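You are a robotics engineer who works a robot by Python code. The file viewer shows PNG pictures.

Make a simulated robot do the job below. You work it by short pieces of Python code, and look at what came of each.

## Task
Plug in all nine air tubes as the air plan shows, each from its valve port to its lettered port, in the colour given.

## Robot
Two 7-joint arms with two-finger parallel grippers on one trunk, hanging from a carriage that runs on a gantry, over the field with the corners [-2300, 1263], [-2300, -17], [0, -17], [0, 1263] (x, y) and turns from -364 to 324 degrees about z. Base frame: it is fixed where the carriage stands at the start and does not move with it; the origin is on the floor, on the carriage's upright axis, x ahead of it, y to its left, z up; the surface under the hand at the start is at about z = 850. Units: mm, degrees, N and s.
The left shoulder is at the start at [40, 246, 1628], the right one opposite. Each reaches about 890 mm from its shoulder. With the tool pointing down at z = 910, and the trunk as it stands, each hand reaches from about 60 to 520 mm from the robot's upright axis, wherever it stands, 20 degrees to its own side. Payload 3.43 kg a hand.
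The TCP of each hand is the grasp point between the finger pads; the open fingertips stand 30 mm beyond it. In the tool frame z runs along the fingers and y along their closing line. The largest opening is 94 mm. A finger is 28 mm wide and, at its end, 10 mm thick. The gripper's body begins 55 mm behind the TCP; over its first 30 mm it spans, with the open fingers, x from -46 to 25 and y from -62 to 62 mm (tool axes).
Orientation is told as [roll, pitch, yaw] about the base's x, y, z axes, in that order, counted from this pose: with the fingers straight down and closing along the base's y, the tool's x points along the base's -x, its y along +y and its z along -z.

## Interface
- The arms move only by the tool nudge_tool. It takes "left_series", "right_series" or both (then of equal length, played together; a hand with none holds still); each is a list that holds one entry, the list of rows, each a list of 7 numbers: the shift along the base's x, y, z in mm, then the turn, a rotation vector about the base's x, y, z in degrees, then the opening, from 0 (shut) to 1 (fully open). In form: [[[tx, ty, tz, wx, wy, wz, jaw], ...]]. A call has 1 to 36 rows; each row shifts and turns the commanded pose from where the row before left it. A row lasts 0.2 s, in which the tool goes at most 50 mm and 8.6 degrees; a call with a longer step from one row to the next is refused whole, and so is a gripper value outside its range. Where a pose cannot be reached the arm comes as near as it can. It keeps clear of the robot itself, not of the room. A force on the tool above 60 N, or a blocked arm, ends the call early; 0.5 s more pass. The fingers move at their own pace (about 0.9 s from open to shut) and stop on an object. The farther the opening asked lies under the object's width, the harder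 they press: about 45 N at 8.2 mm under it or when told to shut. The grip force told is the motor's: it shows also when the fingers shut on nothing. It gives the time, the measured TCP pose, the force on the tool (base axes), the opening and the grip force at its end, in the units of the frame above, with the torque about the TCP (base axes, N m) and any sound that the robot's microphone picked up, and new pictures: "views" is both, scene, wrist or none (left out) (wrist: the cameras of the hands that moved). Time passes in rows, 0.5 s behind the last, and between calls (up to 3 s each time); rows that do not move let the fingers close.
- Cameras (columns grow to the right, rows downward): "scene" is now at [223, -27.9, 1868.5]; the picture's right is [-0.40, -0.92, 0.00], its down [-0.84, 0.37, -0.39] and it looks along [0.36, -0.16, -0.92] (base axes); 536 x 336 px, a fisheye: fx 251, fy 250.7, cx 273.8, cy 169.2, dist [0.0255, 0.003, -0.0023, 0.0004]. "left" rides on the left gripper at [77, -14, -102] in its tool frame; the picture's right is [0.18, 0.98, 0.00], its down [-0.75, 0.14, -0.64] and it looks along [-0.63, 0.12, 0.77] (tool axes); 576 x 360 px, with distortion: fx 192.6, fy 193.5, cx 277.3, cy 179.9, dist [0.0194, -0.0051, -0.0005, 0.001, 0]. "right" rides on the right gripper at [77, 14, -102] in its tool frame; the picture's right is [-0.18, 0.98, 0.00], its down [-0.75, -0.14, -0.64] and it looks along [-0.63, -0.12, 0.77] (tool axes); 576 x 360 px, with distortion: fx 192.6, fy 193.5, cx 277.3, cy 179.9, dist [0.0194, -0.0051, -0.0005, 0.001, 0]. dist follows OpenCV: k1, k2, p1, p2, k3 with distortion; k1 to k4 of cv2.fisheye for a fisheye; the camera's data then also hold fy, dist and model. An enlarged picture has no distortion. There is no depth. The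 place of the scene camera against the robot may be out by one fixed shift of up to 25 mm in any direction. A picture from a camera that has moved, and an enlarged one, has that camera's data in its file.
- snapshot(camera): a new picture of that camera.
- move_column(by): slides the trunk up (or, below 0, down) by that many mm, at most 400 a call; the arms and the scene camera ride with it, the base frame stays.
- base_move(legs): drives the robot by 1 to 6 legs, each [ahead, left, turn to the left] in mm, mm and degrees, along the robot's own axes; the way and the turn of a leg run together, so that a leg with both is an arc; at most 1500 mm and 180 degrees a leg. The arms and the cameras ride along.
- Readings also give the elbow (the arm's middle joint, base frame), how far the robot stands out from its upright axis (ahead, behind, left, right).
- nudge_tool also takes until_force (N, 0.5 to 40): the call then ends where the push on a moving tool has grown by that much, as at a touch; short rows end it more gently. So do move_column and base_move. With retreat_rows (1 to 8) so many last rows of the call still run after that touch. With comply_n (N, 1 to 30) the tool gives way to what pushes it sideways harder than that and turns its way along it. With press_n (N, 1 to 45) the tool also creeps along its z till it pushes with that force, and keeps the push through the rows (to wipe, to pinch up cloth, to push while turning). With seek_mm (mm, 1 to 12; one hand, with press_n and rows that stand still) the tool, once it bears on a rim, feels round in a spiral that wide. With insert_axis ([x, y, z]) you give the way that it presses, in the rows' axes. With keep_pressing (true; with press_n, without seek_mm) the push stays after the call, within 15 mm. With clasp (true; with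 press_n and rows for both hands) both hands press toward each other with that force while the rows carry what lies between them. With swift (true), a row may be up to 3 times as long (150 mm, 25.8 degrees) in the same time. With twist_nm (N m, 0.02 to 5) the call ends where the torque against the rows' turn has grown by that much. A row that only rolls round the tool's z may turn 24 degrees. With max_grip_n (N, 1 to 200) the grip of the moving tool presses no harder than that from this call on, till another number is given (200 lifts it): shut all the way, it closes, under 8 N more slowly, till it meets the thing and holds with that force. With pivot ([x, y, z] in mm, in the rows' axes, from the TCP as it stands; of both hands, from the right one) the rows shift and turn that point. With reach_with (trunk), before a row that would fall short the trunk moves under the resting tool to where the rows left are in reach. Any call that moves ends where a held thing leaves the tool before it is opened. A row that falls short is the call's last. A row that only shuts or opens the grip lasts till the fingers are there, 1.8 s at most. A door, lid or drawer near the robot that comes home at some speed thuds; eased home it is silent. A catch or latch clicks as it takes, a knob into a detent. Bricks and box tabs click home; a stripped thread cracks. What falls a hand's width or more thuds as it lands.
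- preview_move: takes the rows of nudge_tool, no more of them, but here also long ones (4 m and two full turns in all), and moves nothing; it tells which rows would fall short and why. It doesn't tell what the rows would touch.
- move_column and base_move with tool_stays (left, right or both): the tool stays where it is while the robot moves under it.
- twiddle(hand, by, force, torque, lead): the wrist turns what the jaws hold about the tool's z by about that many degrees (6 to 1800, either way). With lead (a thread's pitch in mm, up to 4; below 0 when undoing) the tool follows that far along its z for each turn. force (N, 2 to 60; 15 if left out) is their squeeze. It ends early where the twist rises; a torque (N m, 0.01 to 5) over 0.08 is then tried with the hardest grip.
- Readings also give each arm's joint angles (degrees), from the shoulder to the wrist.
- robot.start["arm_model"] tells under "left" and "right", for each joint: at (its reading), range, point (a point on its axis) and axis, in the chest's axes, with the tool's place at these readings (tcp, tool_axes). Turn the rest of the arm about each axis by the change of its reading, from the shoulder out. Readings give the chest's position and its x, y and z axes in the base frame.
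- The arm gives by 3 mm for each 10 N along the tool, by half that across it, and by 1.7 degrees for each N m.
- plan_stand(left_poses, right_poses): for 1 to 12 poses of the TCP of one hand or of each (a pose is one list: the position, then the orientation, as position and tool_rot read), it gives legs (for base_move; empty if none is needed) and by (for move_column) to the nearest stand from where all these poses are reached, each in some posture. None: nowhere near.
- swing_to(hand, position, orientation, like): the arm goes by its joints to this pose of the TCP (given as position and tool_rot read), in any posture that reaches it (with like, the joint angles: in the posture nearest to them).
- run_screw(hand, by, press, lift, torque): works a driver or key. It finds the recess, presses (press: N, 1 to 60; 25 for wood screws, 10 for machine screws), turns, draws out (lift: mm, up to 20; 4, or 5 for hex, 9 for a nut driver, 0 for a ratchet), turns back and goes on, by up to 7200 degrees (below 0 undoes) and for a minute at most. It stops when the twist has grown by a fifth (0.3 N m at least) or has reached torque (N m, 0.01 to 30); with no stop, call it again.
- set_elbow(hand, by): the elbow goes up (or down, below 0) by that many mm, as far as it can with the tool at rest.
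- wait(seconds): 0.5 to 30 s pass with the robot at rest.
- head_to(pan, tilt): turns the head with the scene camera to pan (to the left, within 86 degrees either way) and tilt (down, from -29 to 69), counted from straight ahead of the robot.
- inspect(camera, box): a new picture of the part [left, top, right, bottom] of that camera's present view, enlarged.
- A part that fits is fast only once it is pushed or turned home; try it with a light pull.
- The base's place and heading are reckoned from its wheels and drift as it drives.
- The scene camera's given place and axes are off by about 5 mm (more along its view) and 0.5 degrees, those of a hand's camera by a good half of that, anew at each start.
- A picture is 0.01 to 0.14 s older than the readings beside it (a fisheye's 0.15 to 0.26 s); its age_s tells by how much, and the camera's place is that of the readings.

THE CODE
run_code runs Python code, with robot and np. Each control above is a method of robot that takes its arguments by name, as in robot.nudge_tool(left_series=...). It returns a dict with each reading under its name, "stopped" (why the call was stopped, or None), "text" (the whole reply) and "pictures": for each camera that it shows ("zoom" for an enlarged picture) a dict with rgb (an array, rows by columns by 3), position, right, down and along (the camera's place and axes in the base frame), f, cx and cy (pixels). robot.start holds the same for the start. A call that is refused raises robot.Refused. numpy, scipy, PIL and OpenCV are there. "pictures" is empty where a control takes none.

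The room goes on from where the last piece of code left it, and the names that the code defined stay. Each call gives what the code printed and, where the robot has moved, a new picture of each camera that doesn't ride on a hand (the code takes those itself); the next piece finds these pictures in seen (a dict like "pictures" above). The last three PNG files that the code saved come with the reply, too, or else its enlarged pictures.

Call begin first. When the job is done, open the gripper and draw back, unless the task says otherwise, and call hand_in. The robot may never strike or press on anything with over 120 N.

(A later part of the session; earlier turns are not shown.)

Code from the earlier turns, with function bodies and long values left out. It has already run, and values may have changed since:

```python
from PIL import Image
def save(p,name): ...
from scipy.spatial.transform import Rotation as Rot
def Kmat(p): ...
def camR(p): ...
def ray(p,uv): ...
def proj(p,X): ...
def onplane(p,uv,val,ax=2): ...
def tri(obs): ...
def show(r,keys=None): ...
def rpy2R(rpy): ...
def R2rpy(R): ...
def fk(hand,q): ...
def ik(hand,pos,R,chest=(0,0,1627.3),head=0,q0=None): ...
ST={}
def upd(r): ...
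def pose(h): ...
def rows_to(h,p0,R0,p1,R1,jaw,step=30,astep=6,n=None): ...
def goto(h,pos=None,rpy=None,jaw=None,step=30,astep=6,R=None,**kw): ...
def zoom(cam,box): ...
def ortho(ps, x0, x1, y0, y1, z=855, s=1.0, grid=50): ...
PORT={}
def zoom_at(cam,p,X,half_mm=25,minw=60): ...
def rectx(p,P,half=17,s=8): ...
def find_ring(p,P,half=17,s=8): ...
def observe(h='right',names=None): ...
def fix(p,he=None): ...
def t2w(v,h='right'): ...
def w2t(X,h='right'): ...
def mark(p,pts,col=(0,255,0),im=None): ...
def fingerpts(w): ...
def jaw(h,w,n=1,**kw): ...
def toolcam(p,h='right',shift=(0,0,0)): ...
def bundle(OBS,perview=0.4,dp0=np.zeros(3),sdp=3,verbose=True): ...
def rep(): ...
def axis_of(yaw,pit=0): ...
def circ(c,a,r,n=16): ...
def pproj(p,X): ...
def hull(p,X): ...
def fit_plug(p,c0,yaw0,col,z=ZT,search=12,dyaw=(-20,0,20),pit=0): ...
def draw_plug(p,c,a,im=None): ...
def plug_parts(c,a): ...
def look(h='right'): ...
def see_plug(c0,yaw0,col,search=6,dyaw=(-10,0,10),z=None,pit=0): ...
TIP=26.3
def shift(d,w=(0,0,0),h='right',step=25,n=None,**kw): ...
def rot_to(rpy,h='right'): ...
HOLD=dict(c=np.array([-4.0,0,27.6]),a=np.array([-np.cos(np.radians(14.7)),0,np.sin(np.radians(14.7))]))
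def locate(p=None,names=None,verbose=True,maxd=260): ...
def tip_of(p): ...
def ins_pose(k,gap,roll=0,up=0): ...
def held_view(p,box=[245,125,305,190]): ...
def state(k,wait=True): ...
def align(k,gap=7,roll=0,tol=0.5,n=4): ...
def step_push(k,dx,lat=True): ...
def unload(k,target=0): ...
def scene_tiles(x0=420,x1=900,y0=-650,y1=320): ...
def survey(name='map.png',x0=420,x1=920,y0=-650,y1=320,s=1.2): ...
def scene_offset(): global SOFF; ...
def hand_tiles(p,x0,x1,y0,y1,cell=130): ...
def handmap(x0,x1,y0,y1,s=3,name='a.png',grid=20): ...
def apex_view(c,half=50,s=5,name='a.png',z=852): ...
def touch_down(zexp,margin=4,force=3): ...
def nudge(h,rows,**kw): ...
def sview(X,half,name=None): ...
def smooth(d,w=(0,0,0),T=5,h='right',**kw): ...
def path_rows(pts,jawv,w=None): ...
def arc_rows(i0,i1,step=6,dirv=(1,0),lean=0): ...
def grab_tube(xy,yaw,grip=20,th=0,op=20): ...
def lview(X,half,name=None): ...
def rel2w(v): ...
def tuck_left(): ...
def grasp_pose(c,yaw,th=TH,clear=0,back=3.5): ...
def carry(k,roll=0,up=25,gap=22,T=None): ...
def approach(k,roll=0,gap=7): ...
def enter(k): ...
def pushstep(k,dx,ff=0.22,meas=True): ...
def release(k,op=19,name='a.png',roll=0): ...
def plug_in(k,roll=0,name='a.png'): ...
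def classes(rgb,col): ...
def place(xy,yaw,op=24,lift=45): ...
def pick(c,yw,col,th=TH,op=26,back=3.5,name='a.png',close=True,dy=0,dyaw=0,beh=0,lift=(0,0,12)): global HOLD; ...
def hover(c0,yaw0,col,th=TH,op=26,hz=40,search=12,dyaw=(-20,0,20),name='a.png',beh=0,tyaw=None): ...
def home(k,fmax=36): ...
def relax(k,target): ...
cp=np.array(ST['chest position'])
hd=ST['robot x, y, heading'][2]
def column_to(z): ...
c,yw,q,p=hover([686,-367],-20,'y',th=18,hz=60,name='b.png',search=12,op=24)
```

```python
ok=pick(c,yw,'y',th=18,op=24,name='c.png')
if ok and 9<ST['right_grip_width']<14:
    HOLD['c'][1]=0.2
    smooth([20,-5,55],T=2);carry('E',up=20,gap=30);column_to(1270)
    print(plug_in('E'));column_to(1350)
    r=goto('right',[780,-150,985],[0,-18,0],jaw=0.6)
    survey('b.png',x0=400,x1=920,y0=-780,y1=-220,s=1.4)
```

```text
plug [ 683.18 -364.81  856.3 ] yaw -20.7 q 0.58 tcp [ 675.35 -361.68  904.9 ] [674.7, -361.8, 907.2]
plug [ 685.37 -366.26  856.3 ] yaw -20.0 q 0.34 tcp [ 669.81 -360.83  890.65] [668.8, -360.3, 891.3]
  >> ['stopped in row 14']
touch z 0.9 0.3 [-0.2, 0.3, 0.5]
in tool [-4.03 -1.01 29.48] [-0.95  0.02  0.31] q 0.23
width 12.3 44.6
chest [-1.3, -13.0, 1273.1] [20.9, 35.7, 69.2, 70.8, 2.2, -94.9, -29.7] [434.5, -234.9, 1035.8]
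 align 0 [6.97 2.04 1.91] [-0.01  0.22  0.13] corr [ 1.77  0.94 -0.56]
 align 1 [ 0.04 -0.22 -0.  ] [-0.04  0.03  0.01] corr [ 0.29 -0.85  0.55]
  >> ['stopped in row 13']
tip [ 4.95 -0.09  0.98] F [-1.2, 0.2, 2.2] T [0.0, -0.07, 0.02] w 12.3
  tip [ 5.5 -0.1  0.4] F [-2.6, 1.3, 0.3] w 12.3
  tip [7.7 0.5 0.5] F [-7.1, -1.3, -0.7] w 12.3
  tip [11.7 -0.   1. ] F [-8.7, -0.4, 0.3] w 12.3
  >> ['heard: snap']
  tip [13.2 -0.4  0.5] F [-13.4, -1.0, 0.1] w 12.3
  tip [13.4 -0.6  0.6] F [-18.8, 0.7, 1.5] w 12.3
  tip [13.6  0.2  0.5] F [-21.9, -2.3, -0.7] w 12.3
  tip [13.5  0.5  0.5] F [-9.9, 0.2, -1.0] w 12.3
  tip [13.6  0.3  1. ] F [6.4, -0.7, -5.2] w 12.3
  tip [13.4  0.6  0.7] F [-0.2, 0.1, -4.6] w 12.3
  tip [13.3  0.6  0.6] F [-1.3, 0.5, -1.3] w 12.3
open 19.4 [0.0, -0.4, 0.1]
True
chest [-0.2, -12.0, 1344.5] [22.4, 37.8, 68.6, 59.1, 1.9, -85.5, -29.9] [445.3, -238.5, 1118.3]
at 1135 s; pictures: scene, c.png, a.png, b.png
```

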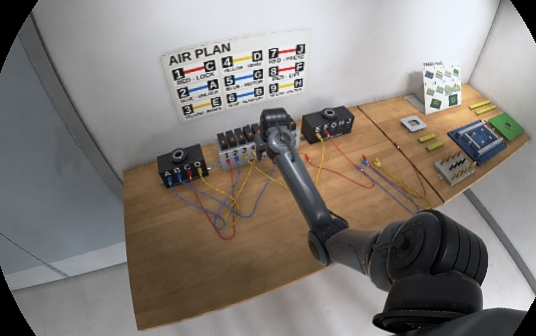

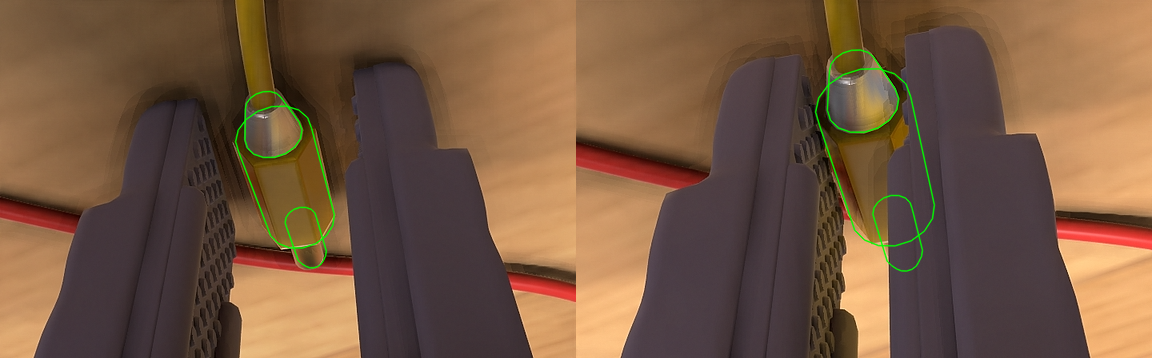

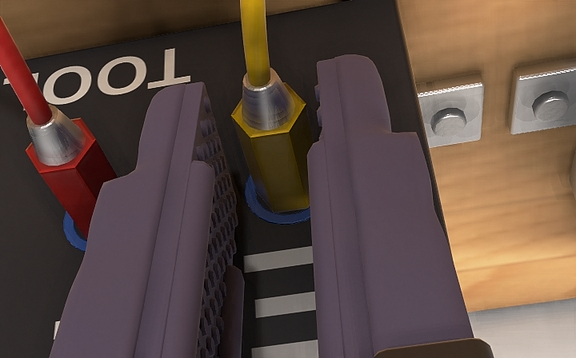

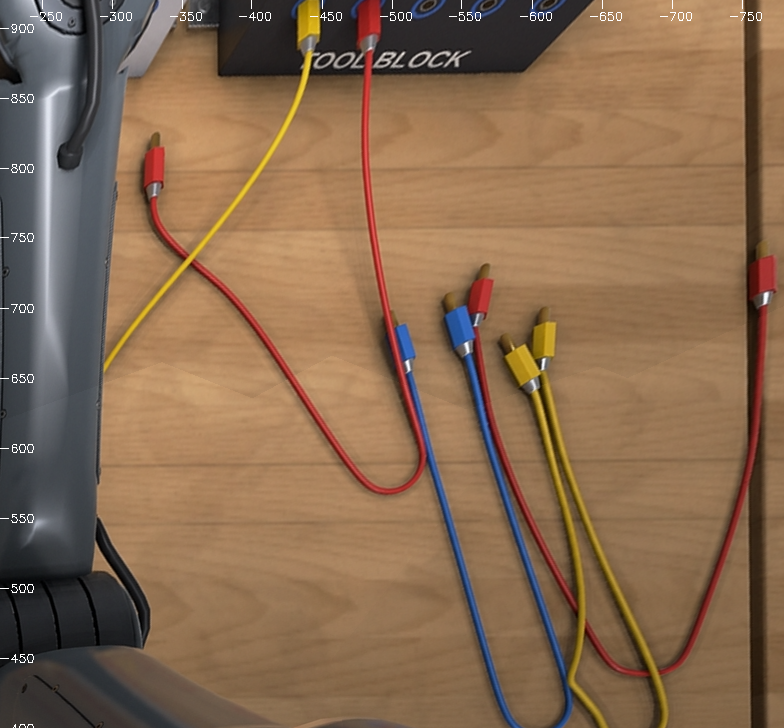

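```python
c,yw,q,p=hover([800,-330],-3,'r',th=15,hz=55,name='b.png',search=6,op=24)
if q>0.5:
    ok=pick(c,yw,'r',th=15,op=24,name='c.png')
    if ok and 9<ST['right_grip_width']<14:
        HOLD['c'][1]=0.2
        smooth([-5,60,25],T=2.4);smooth([-10,70,25],T=2.4);carry('8',up=10,gap=25);show(ST,['right_j'])
        print(plug_in('8'))
        r=goto('right',[780,-100,985],[0,-18,0],jaw=0.6)
        survey('b.png',x0=400,x1=920,y0=-780,y1=-220,s=1.4)
```

```text
plug [ 798.11 -328.45  856.3 ] yaw -2.6 q 0.81 tcp [ 786.98 -330.98  939.52] [785.0, -330.0, 939.3]
plug [ 794.94 -327.7   856.3 ] yaw -2.6 q 0.67 tcp [ 786.82 -327.76  903.8 ] [787.6, -326.8, 905.2]
plug [ 796.35 -327.28  856.3 ] yaw -2.2 q 0.49 tcp [ 783.97 -327.17  888.62] [783.4, -328.1, 890.3]
  >> ['stopped in row 15']
touch z -0.5 0.7 [-0.4, 0.5, 1.1]
in tool [-5.96  0.27 29.03] [-0.97  0.01  0.26] q 0.48
width 12.1 45.0
stopped None; right_joint angles [20.4, 24.2, 54.0, 72.4, 7.2, -88.7, -18.8]; 
 align 0 [ 5.54  1.42 -0.96] [0.   0.11 0.19] corr [-0.07  0.17  0.32]
 align 1 [0.74 0.62 0.53] [0.02 0.15 0.26] corr [ 1.87 -1.32  0.62]
 align 2 [-0.22  0.07 -0.01] [0.04 0.12 0.19] corr [ 0.56 -0.5   0.52]
  >> ['stopped in row 10']
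tip [3.49 0.32 0.27] F [-0.3, -1.2, 0.8] T [-0.05, 0.06, -0.07] w 12.1
  >> ['stopped in row 13']
tip [10.02 -0.25  0.42] F [-2.9, -0.4, -2.0] T [-0.03, 0.17, -0.03] w 12.1
  tip [ 9.6 -0.1  0.1] F [-7.0, 0.9, 0.9] w 12.1
  tip [13.5 -0.1  0.1] F [-9.9, -1.7, 0.4] w 12.1
  >> ['heard: snap']
  tip [15.   0.5  0.2] F [-13.4, -0.7, -0.9] w 12.1
  tip [15.4 -0.1 -0. ] F [-18.8, -0.4, 1.4] w 12.1
  tip [15.4 -0.5 -0.4] F [-24.7, -1.1, 4.2] w 12.1
  tip [15.2 -0.4 -0.1] F [-5.9, -2.4, -6.0] w 12.1
  tip [15.4 -0.1  0.4] F [2.7, 0.0, -6.5] w 12.1
  tip [15.2 -0.1  0. ] F [4.1, 0.5, -4.9] w 12.1
  tip [15.3 -0.2  0. ] F [8.3, 0.6, -4.4] w 12.1
  tip [15.2  0.2  0.2] F [-1.0, 1.3, 2.0] w 12.1
open 19.5 [-0.3, 0.6, 1.6]
True
at 1182 s; pictures: scene, c.png, a.png, b.png
```

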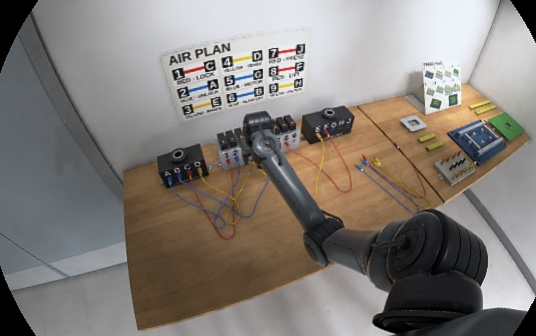

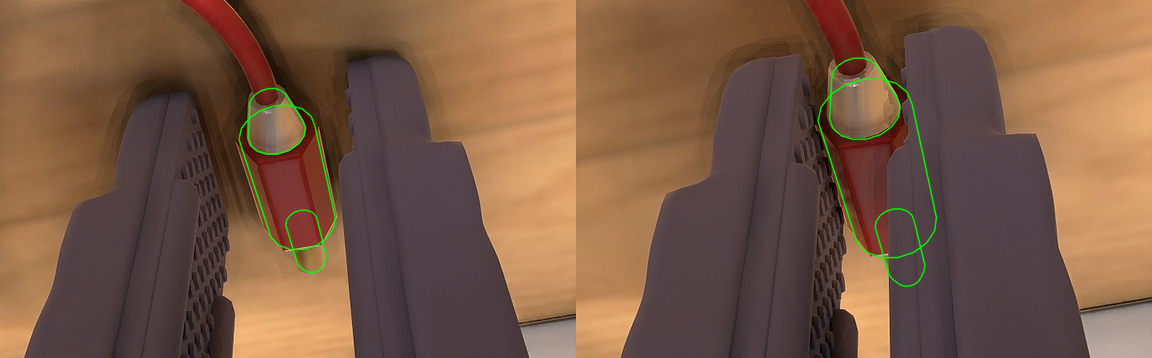

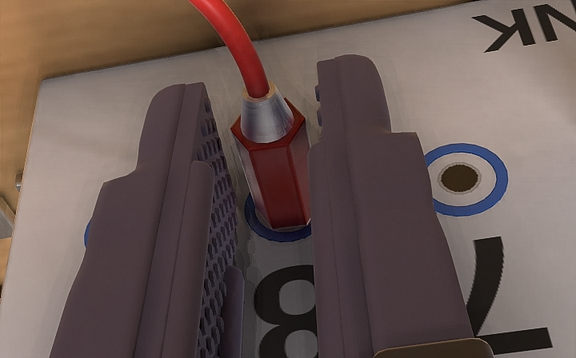

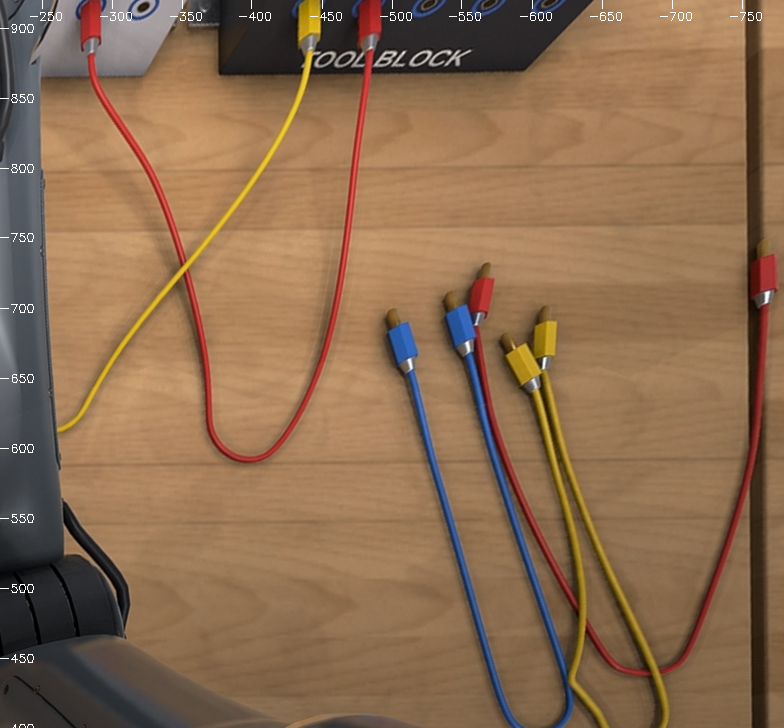

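```python
column_to(1400)
r=goto('right',[720,-400,985],[0,-18,8])
c,yw,q,p=hover([668,-502],16,'b',th=15,hz=50,name='b.png',search=12,op=24)
if q>0.5:
    ok=pick(c,yw,'b',th=15,op=24,name='c.png')
    if ok and 9<ST['right_grip_width']<14:
        HOLD['c'][1]=0.1
        smooth([0,30,90],rot_to([0,-18,10]),T=3);r=upd(robot.move_column(by=70))
        P0,R0_=pose('right');smooth(np.array([730,-170,1050])-P0,rot_to([0,-18,0]),T=6.4);show(ST,['right_p','right_j','right_c'])
        r=upd(robot.move_column(by=-80))
        survey('a.png',x0=380,x1=920,y0=-780,y1=-220,s=1.3)
```

```text
chest [0.5, -11.9, 1398.0] [17.8, 15.7, 34.3, 81.8, 12.7, -88.0, -3.4] [369.0, -138.2, 1101.1]
plug [ 668.19 -501.51  856.3 ] yaw 17.3 q 0.85 tcp [ 656.48 -506.    931.69] [657.1, -504.5, 931.8]
plug [ 670.85 -502.11  856.3 ] yaw 17.3 q 0.83 tcp [ 655.92 -504.74  907.77] [656.1, -504.7, 906.7]
plug [ 671.05 -502.27  856.3 ] yaw 17.1 q 0.59 tcp [ 659.6  -508.85  889.53] [658.5, -508.3, 888.6]
  >> ['stopped in row 11']
touch z 0.3 -0.5 [0.3, 0.4, 0.1]
in tool [-5.54 -0.18 29.05] [-0.96 -0.    0.27] q 0.64
width 12.1 45.3
stopped None; right_position [728.9, -170.2, 1050.7]; right_contact_force [-0.3, -1.1, -0.1]; right_joint angles [9.8, 10.2, 46.0, 94.3, 7.4, -90.1, -8.4];
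at 1210 s; pictures: scene, b.png, c.png, a.png
```

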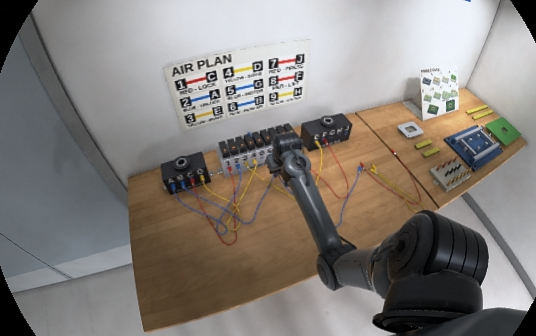

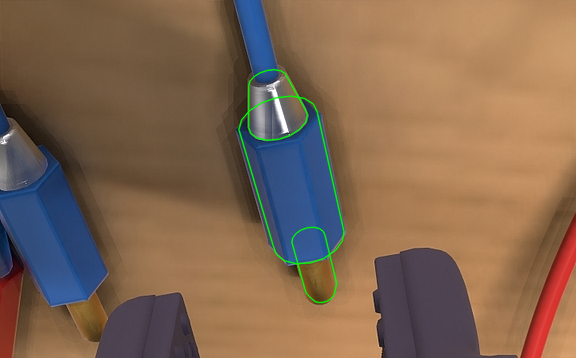

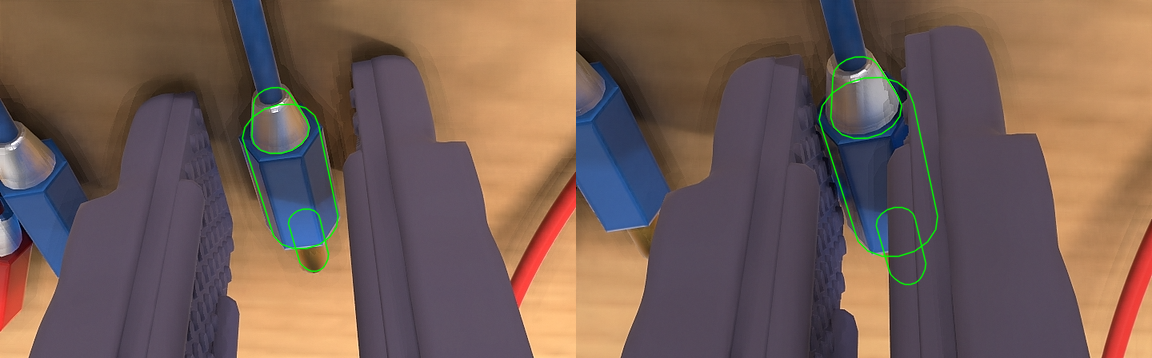

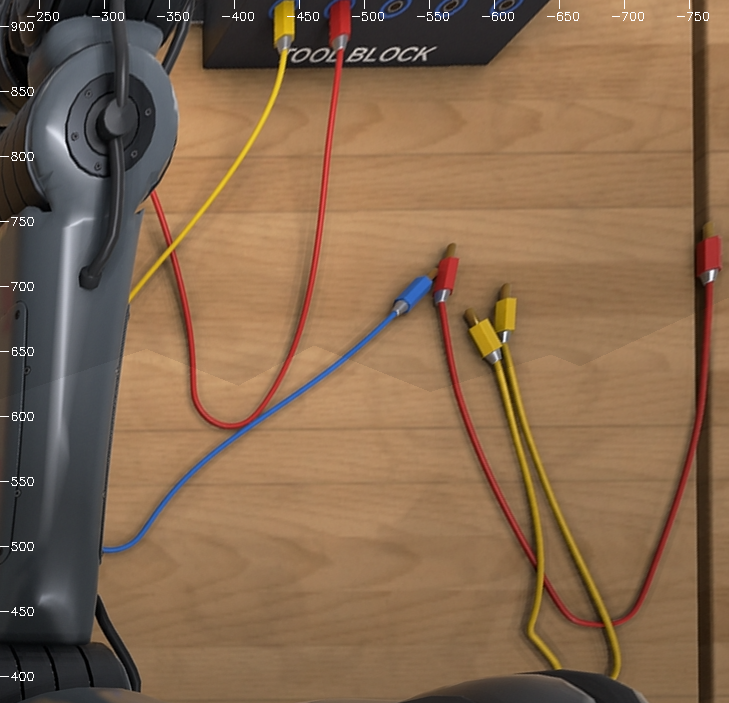

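```python
carry('5',gap=18,up=22);column_to(1345);save(zoom('right',[170,60,400,215]),'c.png')
print(plug_in('5'))
r=goto('right',[780,-100,985],[0,-18,0],jaw=0.6)
survey('b.png',x0=480,x1=920,y0=-700,y1=-250,s=1.3)
```

```text
chest [1.2, -12.9, 1345.4] [22.4, 21.4, 41.8, 75.2, 3.8, -90.4, -3.4] [406.3, -152.5, 1067.4]
 align 0 [ 6.48  0.57 -0.49] [-0.19  0.3  -0.32] corr [-0.03 -1.3   0.19]
 align 1 [-0.4  -0.24 -1.12] [-0.31  0.23 -0.26] corr [ 0.89 -1.06  0.54]
 align 2 [-0.37 -0.31 -0.11] [-0.29  0.2  -0.35] corr [ 0.9   0.34 -0.69]
  >> ['stopped in row 19']
tip [ 9.68  0.6  -0.28] F [0.4, -1.3, -0.6] T [0.02, -0.04, 0.0] w 12.1
  tip [10.4 -0.5 -0.7] F [-8.1, 2.6, 4.7] w 12.1
  tip [13.8 -0.3 -0.6] F [-9.0, -1.5, 1.4] w 12.1
  >> ['heard: snap']
  tip [15.7 -0.6 -0.4] F [-12.8, -0.8, 3.6] w 12.1
  tip [15.6 -0.4 -0.8] F [-19.7, -1.5, 2.9] w 12.1
  tip [15.8 -0.5 -0.1] F [-0.3, -0.9, -9.1] w 12.1
  tip [15.5 -0.5 -0.1] F [2.4, -0.5, -7.2] w 12.1
  tip [15.6 -0.5 -0.1] F [5.0, 0.2, -3.5] w 12.1
  tip [15.6 -0.4 -0.2] F [4.1, -0.2, -2.3] w 12.1
  tip [15.7  0.3 -0.1] F [-2.6, 0.6, 0.3] w 12.1
open 19.5 [-0.4, -0.7, -0.1]
True
at 1237 s; pictures: scene, c.png, a.png, b.png
```

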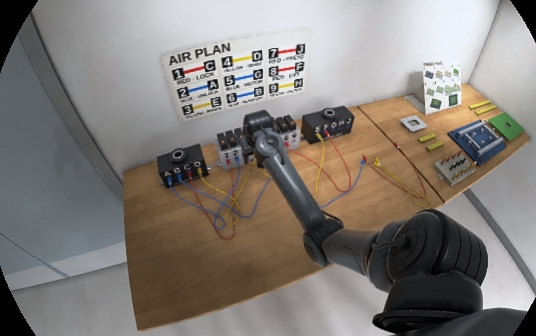

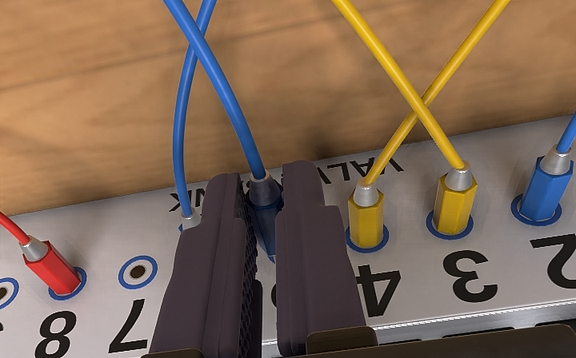

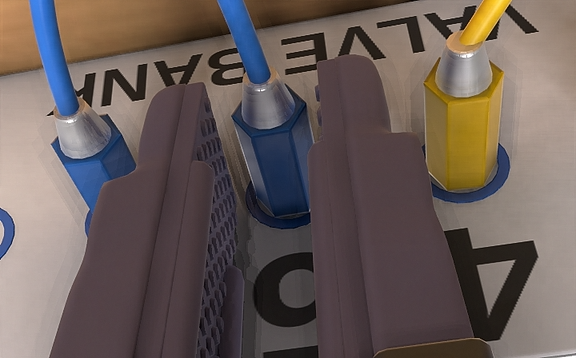

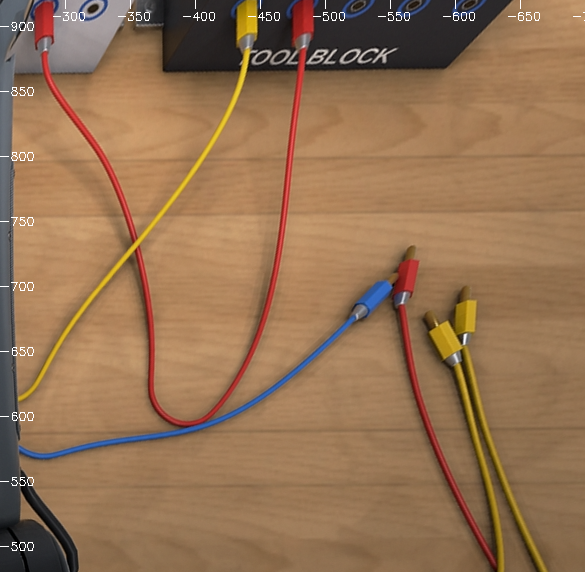

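```python
r=goto('right',[740,-400,985],[0,-20,-20]);column_to(1370)
c,yw,q,p=hover([685,-535],-48,'b',th=20,hz=55,name='b.png',search=12,op=22)
if q>0.5:
    ok=pick(c,yw,'b',th=20,op=22,name='c.png',back=3)
    if ok and 9<ST['right_grip_width']<14:
        HOLD['c'][1]=0.1
        smooth([15,15,70],rot_to([0,-20,-20]),T=3);column_to(1310);carry('G',roll=-8,up=22,gap=30);column_to(1240)
        Image.fromarray(held_view(look())[0]).save('a.png')
```

```text
chest [-1.0, -13.3, 1368.8] [10.5, 23.5, 70.5, 83.1, 3.1, -88.5, -9.5] [370.9, -218.5, 1074.3]
plug [ 686.37 -531.85  856.3 ] yaw -45.3 q 0.85 tcp [ 676.86 -524.47  936.11] [676.6, -525.2, 935.9]
plug [ 685.75 -531.48  856.3 ] yaw -45.6 q 0.78 tcp [ 674.93 -521.65  907.74] [675.1, -523.3, 908.6]
plug [ 685.42 -532.07  856.3 ] yaw -46.0 q 0.50 tcp [ 675.9  -521.19  888.52] [676.7, -520.6, 887.8]
  >> ['stopped in row 12']
touch z 0.1 -0.8 [0.2, -0.2, -0.2]
in tool [-6.21 -1.59 30.86] [-0.94 -0.01  0.34] q 0.48
width 12.3 44.5
chest [0.5, -12.8, 1310.7] [9.7, 28.6, 88.4, 84.0, -11.2, -94.4, -13.1] [375.7, -249.0, 1029.4]
chest [-0.7, -13.7, 1242.6] [15.5, 42.9, 74.2, 66.6, -11.8, -90.7, -22.7] [433.7, -281.9, 1026.4]
at 1262 s; pictures: scene, b.png, c.png, a.png
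```

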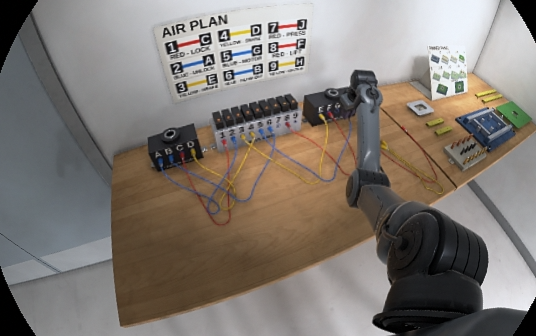

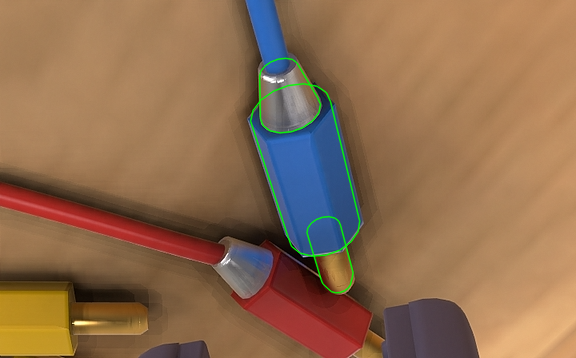

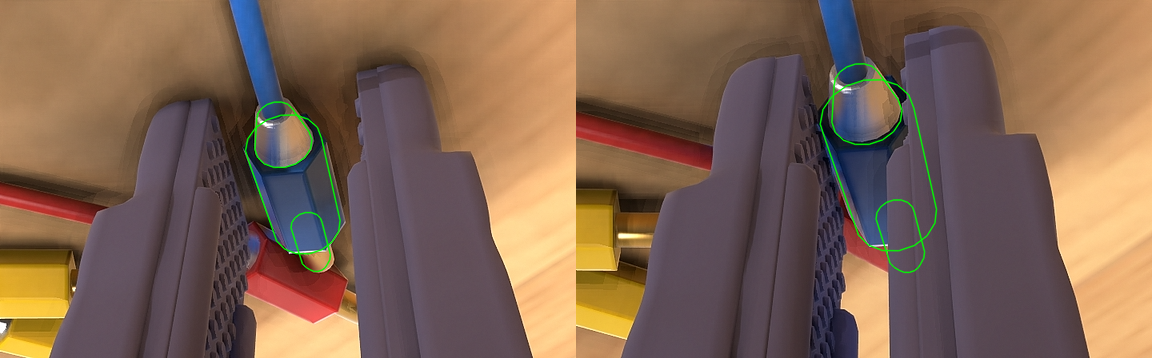

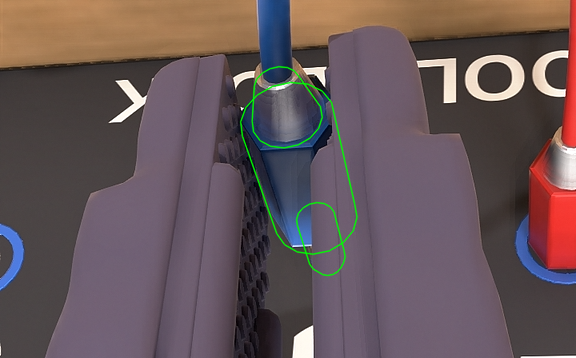

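```python
ok=plug_in('G',roll=-8);print(ok)
if ok:
    column_to(1330)
    r=goto('right',[660,-590,965],[0,-20,10],jaw=0.6);show(ST,['right_p','right_j'])
    handmap(580,760,-680,-500,name='b.png',s=3.2)
```

```text
align 0 [ 4.69  0.62 -1.77] [ 0.06 -0.1   0.11] corr [ 0.48 -0.68 -0.49]
 align 1 [ 1.01 -1.24  0.62] [-0.05 -0.31  0.  ] corr [-0.16 -0.99 -0.37]
 align 2 [0.06 0.11 0.98] [-0.11 -0.28 -0.  ] corr [ 0.45 -0.32  0.5 ]
  >> ['stopped in row 11']
tip [ 2.05 -0.32 -0.65] F [-2.9, 0.4, 1.7] T [0.04, -0.03, 0.06] w 12.2
  >> ['stopped in row 12']
tip [ 8.47 -0.08  0.65] F [-3.1, -0.4, -1.1] T [-0.03, 0.09, -0.08] w 12.2
  tip [9.  0.4 0.3] F [-8.5, -0.3, 0.3] w 12.2
  >> ['heard: snap']
  tip [12.9  0.6  0.8] F [-9.1, 0.5, -0.8] w 12.2
  tip [13.6  0.8  1. ] F [-11.4, -0.4, -0.1] w 12.2
  tip [14.   1.3  0.5] F [-16.8, -0.6, -0.3] w 12.2
  tip [13.7  0.5  0.5] F [-22.2, 1.4, 0.3] w 12.2
  tip [13.7  0.9 -0.4] F [-7.9, 1.0, -1.7] w 12.2
  tip [12.9  1.2  1.4] F [5.4, -1.8, -4.7] w 12.2
  tip [14.1  0.2  0.6] F [1.2, 1.5, -2.8] w 12.2
open 19.2 [-1.5, 0.5, -0.5]
True
chest [0.2, -12.2, 1327.8] [15.2, 43.4, 71.4, 56.2, -10.1, -80.5, -21.8] [438.5, -280.5, 1110.4]
stopped None; right_position [660.6, -588.9, 965.1]; right_joint angles [8.7, 41.3, 109.1, 64.3, -25.8, -94.7, -44.8];
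at 1290 s; pictures: scene, a.png, b.png
```

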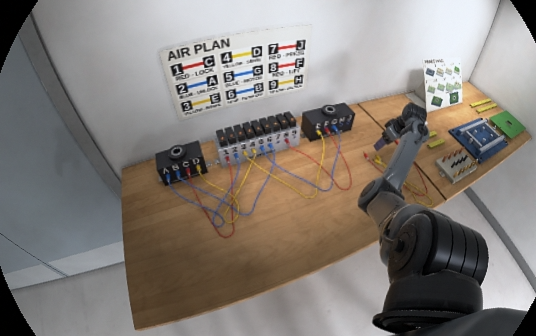

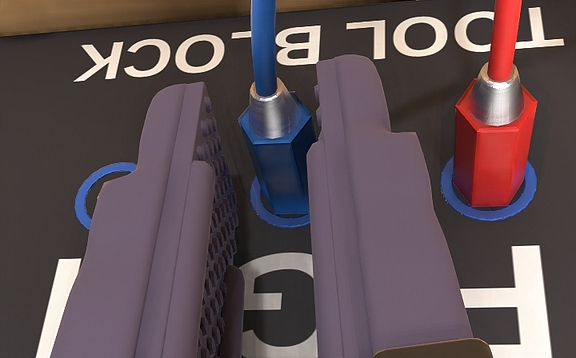

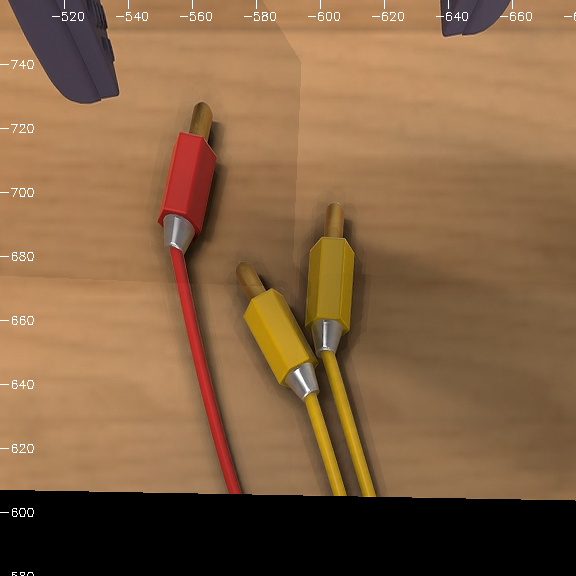

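```python
c,yw,q,p=hover([671,-603],-4,'y',th=15,hz=45,name='b.png',search=0,dyaw=(0,),op=20)
column_to(1305)
if q>0.5:
    ok=pick(c,yw,'y',th=15,op=20,name='c.png',back=-14.5,dy=-1.0,lift=(0,-3,8))
    if ok and 9<ST['right_grip_width']<14:
        place([672,-650],-8,lift=10,op=22);show(ST,['right_p','right_j'])
        r=goto('right',[655,-610,950],[0,-20,10],jaw=0.7);handmap(580,760,-700,-520,name='a.png',s=3.2)
```

```text
plug [ 670.59 -601.77  856.3 ] yaw -3.7 q 0.78 tcp [ 661.05 -602.39  927.49] [660.0, -603.7, 926.3]
chest [1.0, -14.0, 1306.7] [3.1, 41.5, 103.0, 60.1, -16.7, -91.0, -33.9] [387.6, -319.1, 1076.3]
plug [ 668.46 -603.41  856.3 ] yaw -4.2 q 0.74 tcp [ 677.17 -603.67  906.16] [676.5, -603.1, 908.3]
plug [ 669.99 -603.34  856.3 ] yaw -4.8 q 0.57 tcp [ 673.05 -605.43  890.39] [672.7, -606.0, 890.5]
  >> ['stopped in row 12']
touch z -1.3 1.0 [-0.3, -0.7, 1.0]
in tool [12.42  0.11 24.11] [-0.97  0.01  0.26] q 0.56
width 12.1 44.7
  >> ['stopped in row 7']
stopped None; right_position [676.8, -651.9, 933.7]; right_joint angles [-3.2, 52.6, 105.3, 41.0, -11.8, -82.6, -34.0];
at 1310 s; pictures: scene, b.png, c.png, a.png
```

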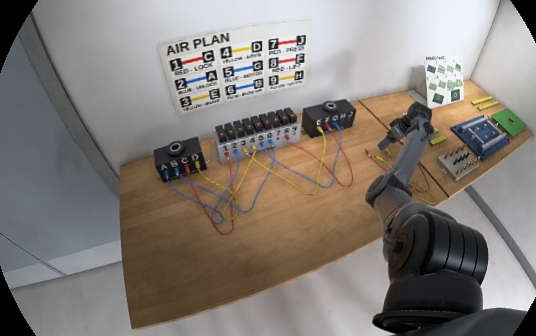

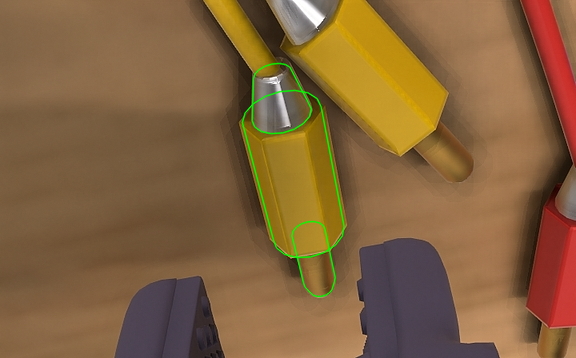

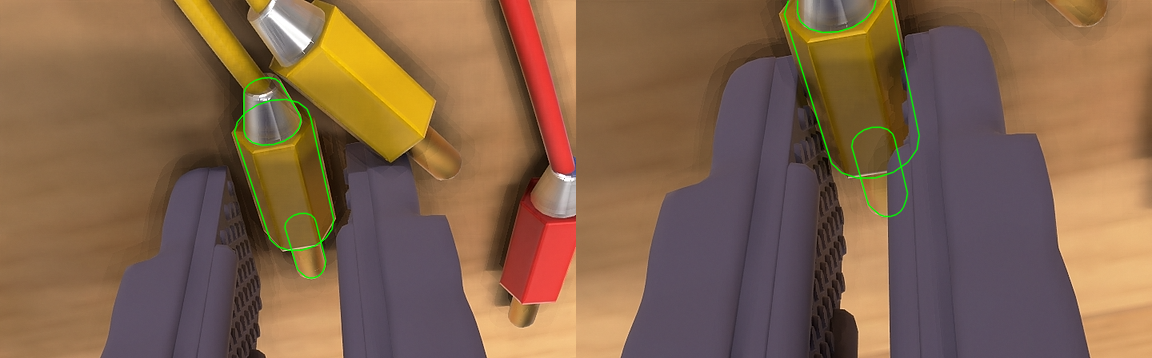

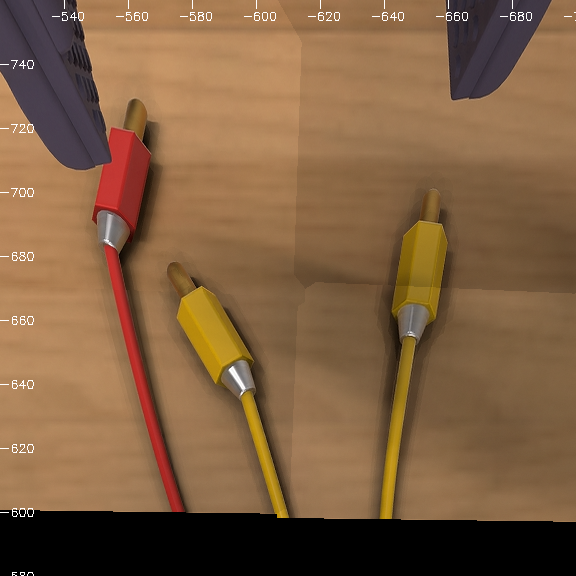

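```python
column_to(1350)
c,yw,q,p=hover([655,-586],29,'y',th=17,hz=40,name='b.png',search=0,dyaw=(0,),op=21)
if q>0.5:
    ok=pick(c,yw,'y',th=17,op=21,name='c.png')
    if ok and 9<ST['right_grip_width']<14:
        HOLD['c'][1]=0.2
        smooth([15,10,50],rot_to([0,-20,10]),T=2.4);r=upd(robot.move_column(by=120))
        P0,R0_=pose('right');smooth(np.array([750,-310,1070])-P0,rot_to([0,-20,0]),T=6.4);show(ST,['right_p','right_j','right_c'])
        r=upd(robot.move_column(by=-100))
        carry('9',gap=18,up=22);column_to(1325);save(zoom('right',[170,60,400,215]),'b.png')
        print(plug_in('9',name='c.png'))
        r=goto('right',[780,-100,985],[0,-18,0],jaw=0.6)
        survey('a.png',x0=380,x1=920,y0=-820,y1=-250,s=1.3)
```

```text
chest [-1.1, -13.3, 1349.9] [3.0, 43.3, 112.2, 53.6, -26.2, -87.0, -45.7] [386.6, -329.0, 1123.9]
plug [ 653.81 -587.    856.3 ] yaw 30.9 q 0.81 tcp [ 643.69 -591.49  923.  ] [643.7, -590.9, 922.8]
plug [ 652.35 -587.    856.3 ] yaw 30.6 q 0.72 tcp [ 641.3  -594.42  906.23] [641.2, -595.4, 907.8]
plug [ 654.31 -587.73  856.3 ] yaw 30.4 q 0.51 tcp [ 642.18 -595.1   891.05] [641.9, -595.0, 890.3]
  >> ['stopped in row 13']
touch z -0.2 0.1 [-0.2, 0.5, 0.5]
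in tool [-6.19 -0.06 29.87] [-0.96 -0.01  0.3 ] q 0.46
width 12.1 45.1
stopped None; right_position [750.5, -309.5, 1071.7]; right_contact_force [-0.4, 0.2, -1.2]; right_joint angles [15.0, 17.1, 69.0, 86.6, -13.4, -89.4, -11.5]; 
chest [0.3, -13.5, 1327.2] [20.3, 27.1, 60.5, 73.7, -11.1, -90.2, -7.2] [409.5, -194.8, 1057.4]
 align 0 [ 5.42 -0.52  0.75] [ 0.    0.01 -0.29] corr [ 0.3  -0.31  0.31]
 align 1 [-0.73  0.39 -0.39] [-0.03  0.06 -0.31] corr [0.77 0.68 1.56]
  >> ['stopped in row 12']
tip [ 0.84 -1.99  1.5 ] F [-0.4, 0.5, -0.3] T [0.0, 0.02, -0.01] w 12.1
!! flat contact
False
at 1345 s; pictures: scene, b.png, c.png, a.png
```

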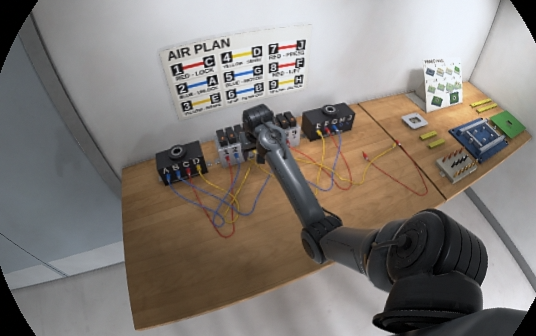

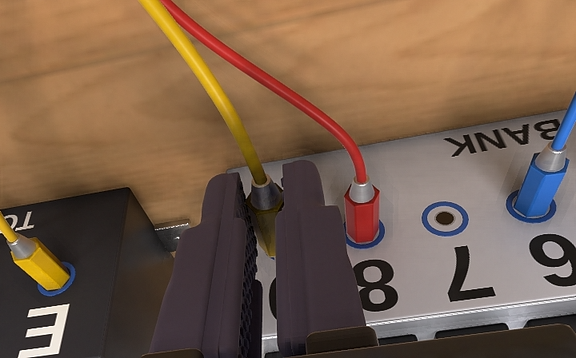

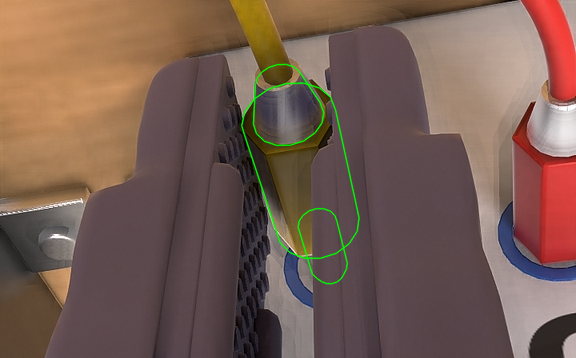

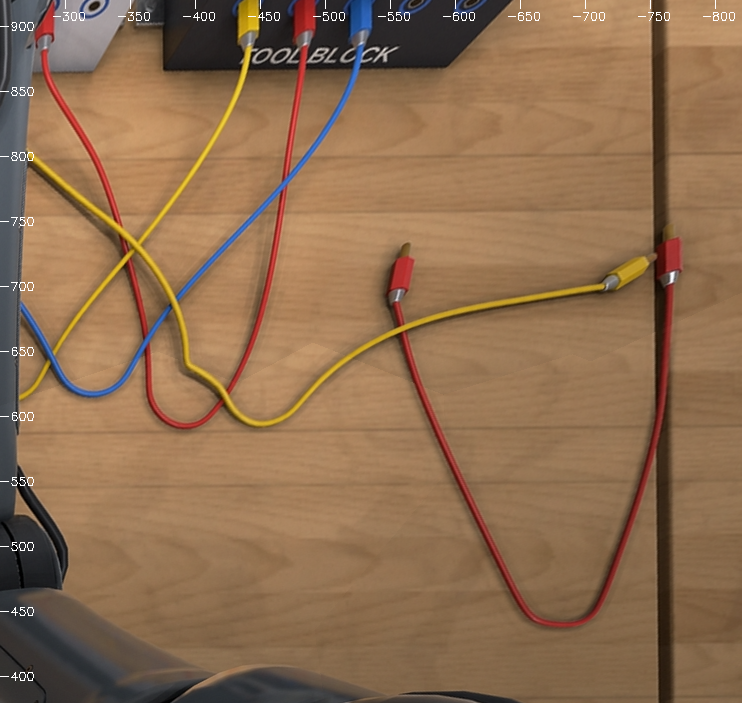

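```python
r=goto('right',[770,-250,990],[0,-18,0],jaw=1.0)
save(zoom('right',[100,0,460,215]),'a.png')
handmap(680,880,-340,-140,name='b.png',s=3)
```

```text
at 1347 s; pictures: scene, a.png, b.png
```

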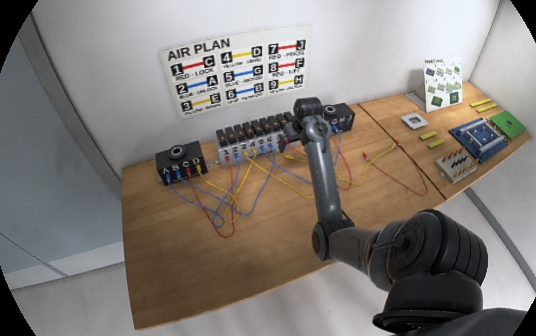

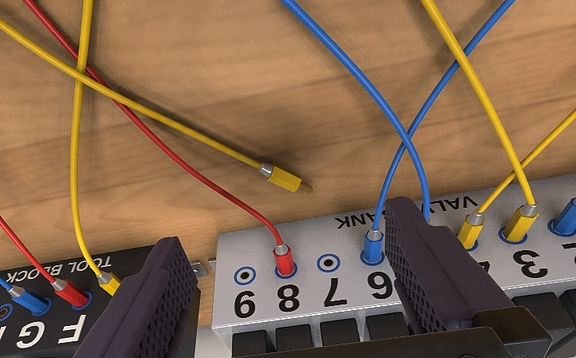

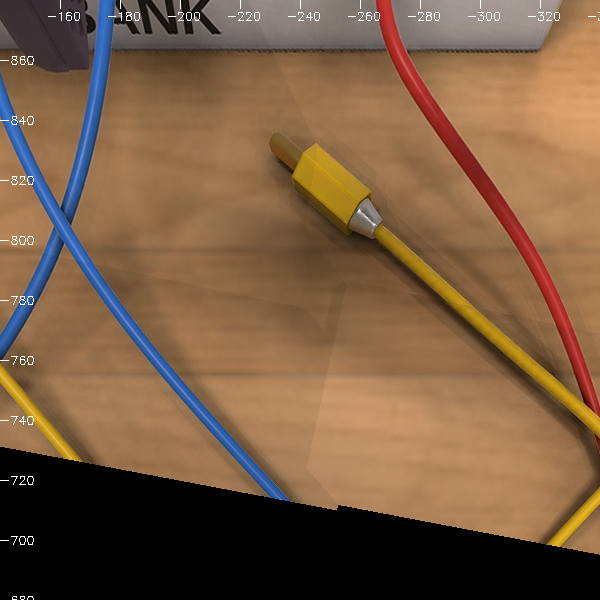

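```python
c,yw,q,p=hover([817,-250],48,'y',th=22,hz=75,name='b.png',search=6,op=24,beh=0.4,tyaw=40);show(ST,['right_j'])
a=axis_of(40);n=np.array([-a[1],a[0],0]);P,rp=grasp_pose(c,40,22)
d=P+[0,0,62]-25*a+19*n-p['tcp'];shift(d,step=8)
r=shift(np.array([0,0,-38])+15*a,step=4,until_force=4);print(ST['right_position'],ST['right_contact_force'])
save(zoom('right',[170,60,400,215]),'a.png')
```

```text
plug [ 816.55 -249.52  856.3 ] yaw 49.1 q 0.78 tcp [ 784.54 -278.41  960.22] [785.6, -278.5, 959.2]
stopped None; right_joint angles [30.3, 22.3, 78.5, 76.3, -28.0, -98.3, -45.8]; 
[782.1, -253.1, 904.5] [0.0, -0.4, 0.6]
at 1353 s; pictures: scene, b.png, a.png
```

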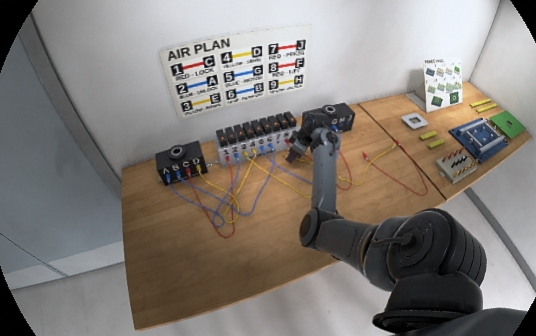

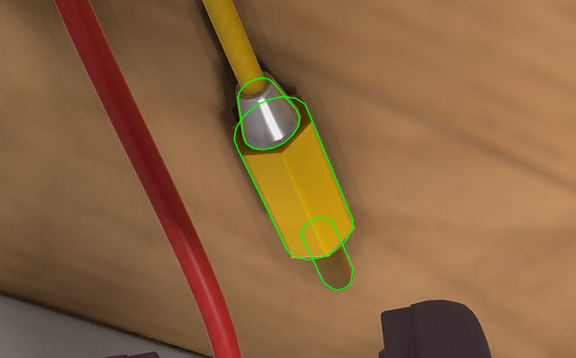

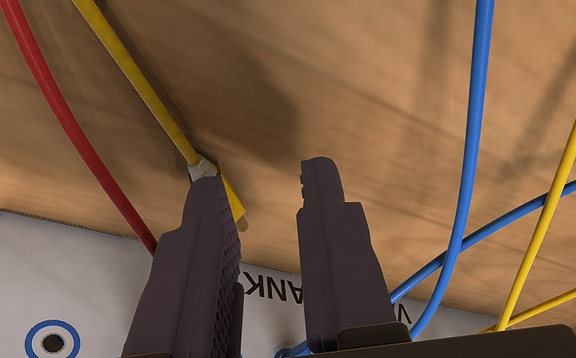

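```python
ok=pick(c,yw,'y',th=22,op=24,back=3,dyaw=-8,beh=0.4,lift=(-14,4,10),name='c.png')
if ok and 9<ST['right_grip_width']<14:
    HOLD['c'][1]=0.2
    smooth([-15,5,65],rot_to([0,-22,15]),T=3);carry('9',gap=20,up=22);save(zoom('right',[170,60,400,215]),'b.png')
    Image.fromarray(held_view(look())[0]).save('a.png')
```

```text
plug [ 822.66 -256.5   856.3 ] yaw 47.1 q 0.68 tcp [ 799.7  -265.12  907.45] [798.8, -264.8, 908.3]
!! poor fit, keeping earlier estimate
  >> ['stopped in row 4']
!! touched early [800.9, -262.7, 892.4] [-1.3, -0.3, 1.6]
at 1357 s; pictures: scene, c.png
```

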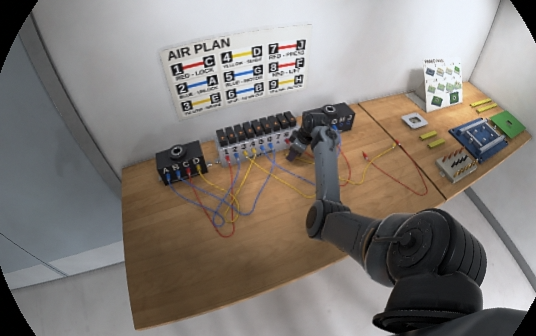

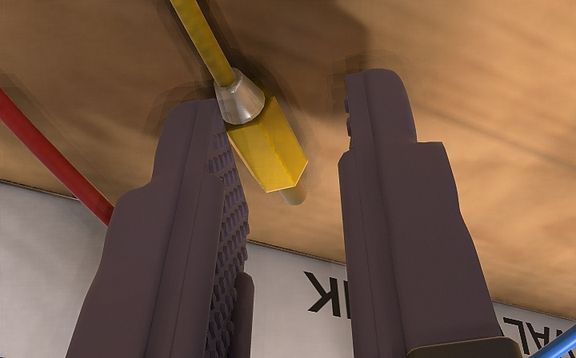

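```python
shift([0,0,12],step=6)
c,yw,q,p,im=see_plug([822,-256],47,'y');Image.fromarray(im).save('b.png')
P,rp=grasp_pose(c,yw-6,22);a=axis_of(yw-6);d=P+[0,0,24]-9.6*a-p['tcp'];shift(d,rot_to(rp),step=5,until_force=4)
c,yw,q,p,im=see_plug(c,yw,'y');Image.fromarray(im).save('a.png')
ok=pick(c,yw,'y',th=22,op=26,back=3,dyaw=-6,beh=0.4,lift=(-14,4,10),name='c.png')
```

```text
plug [ 819.42 -255.41  856.3 ] yaw 50.2 q 0.60 tcp [ 800.19 -263.72  904.66] [799.4, -264.0, 903.4]
plug [ 819.42 -256.16  856.3 ] yaw 50.2 q 0.63 tcp [ 803.1  -270.82  906.26] [801.9, -270.4, 906.6]
plug [ 818.55 -255.76  856.3 ] yaw 50.1 q 0.64 tcp [ 801.41 -273.47  907.2 ] [801.2, -273.5, 907.9]
plug [ 818.37 -257.09  856.3 ] yaw 50.0 q 0.45 tcp [ 806.73 -268.49  889.38] [805.0, -268.0, 890.4]
  >> ['stopped in row 14']
touch z -0.6 0.8 [-1.2, 0.5, 0.4]
in tool [-5.81 -0.17 31.46] [-0.92  0.1   0.37] q 0.38
width 12.2 45.2
at 1368 s; pictures: scene, b.png, a.png, c.png
```

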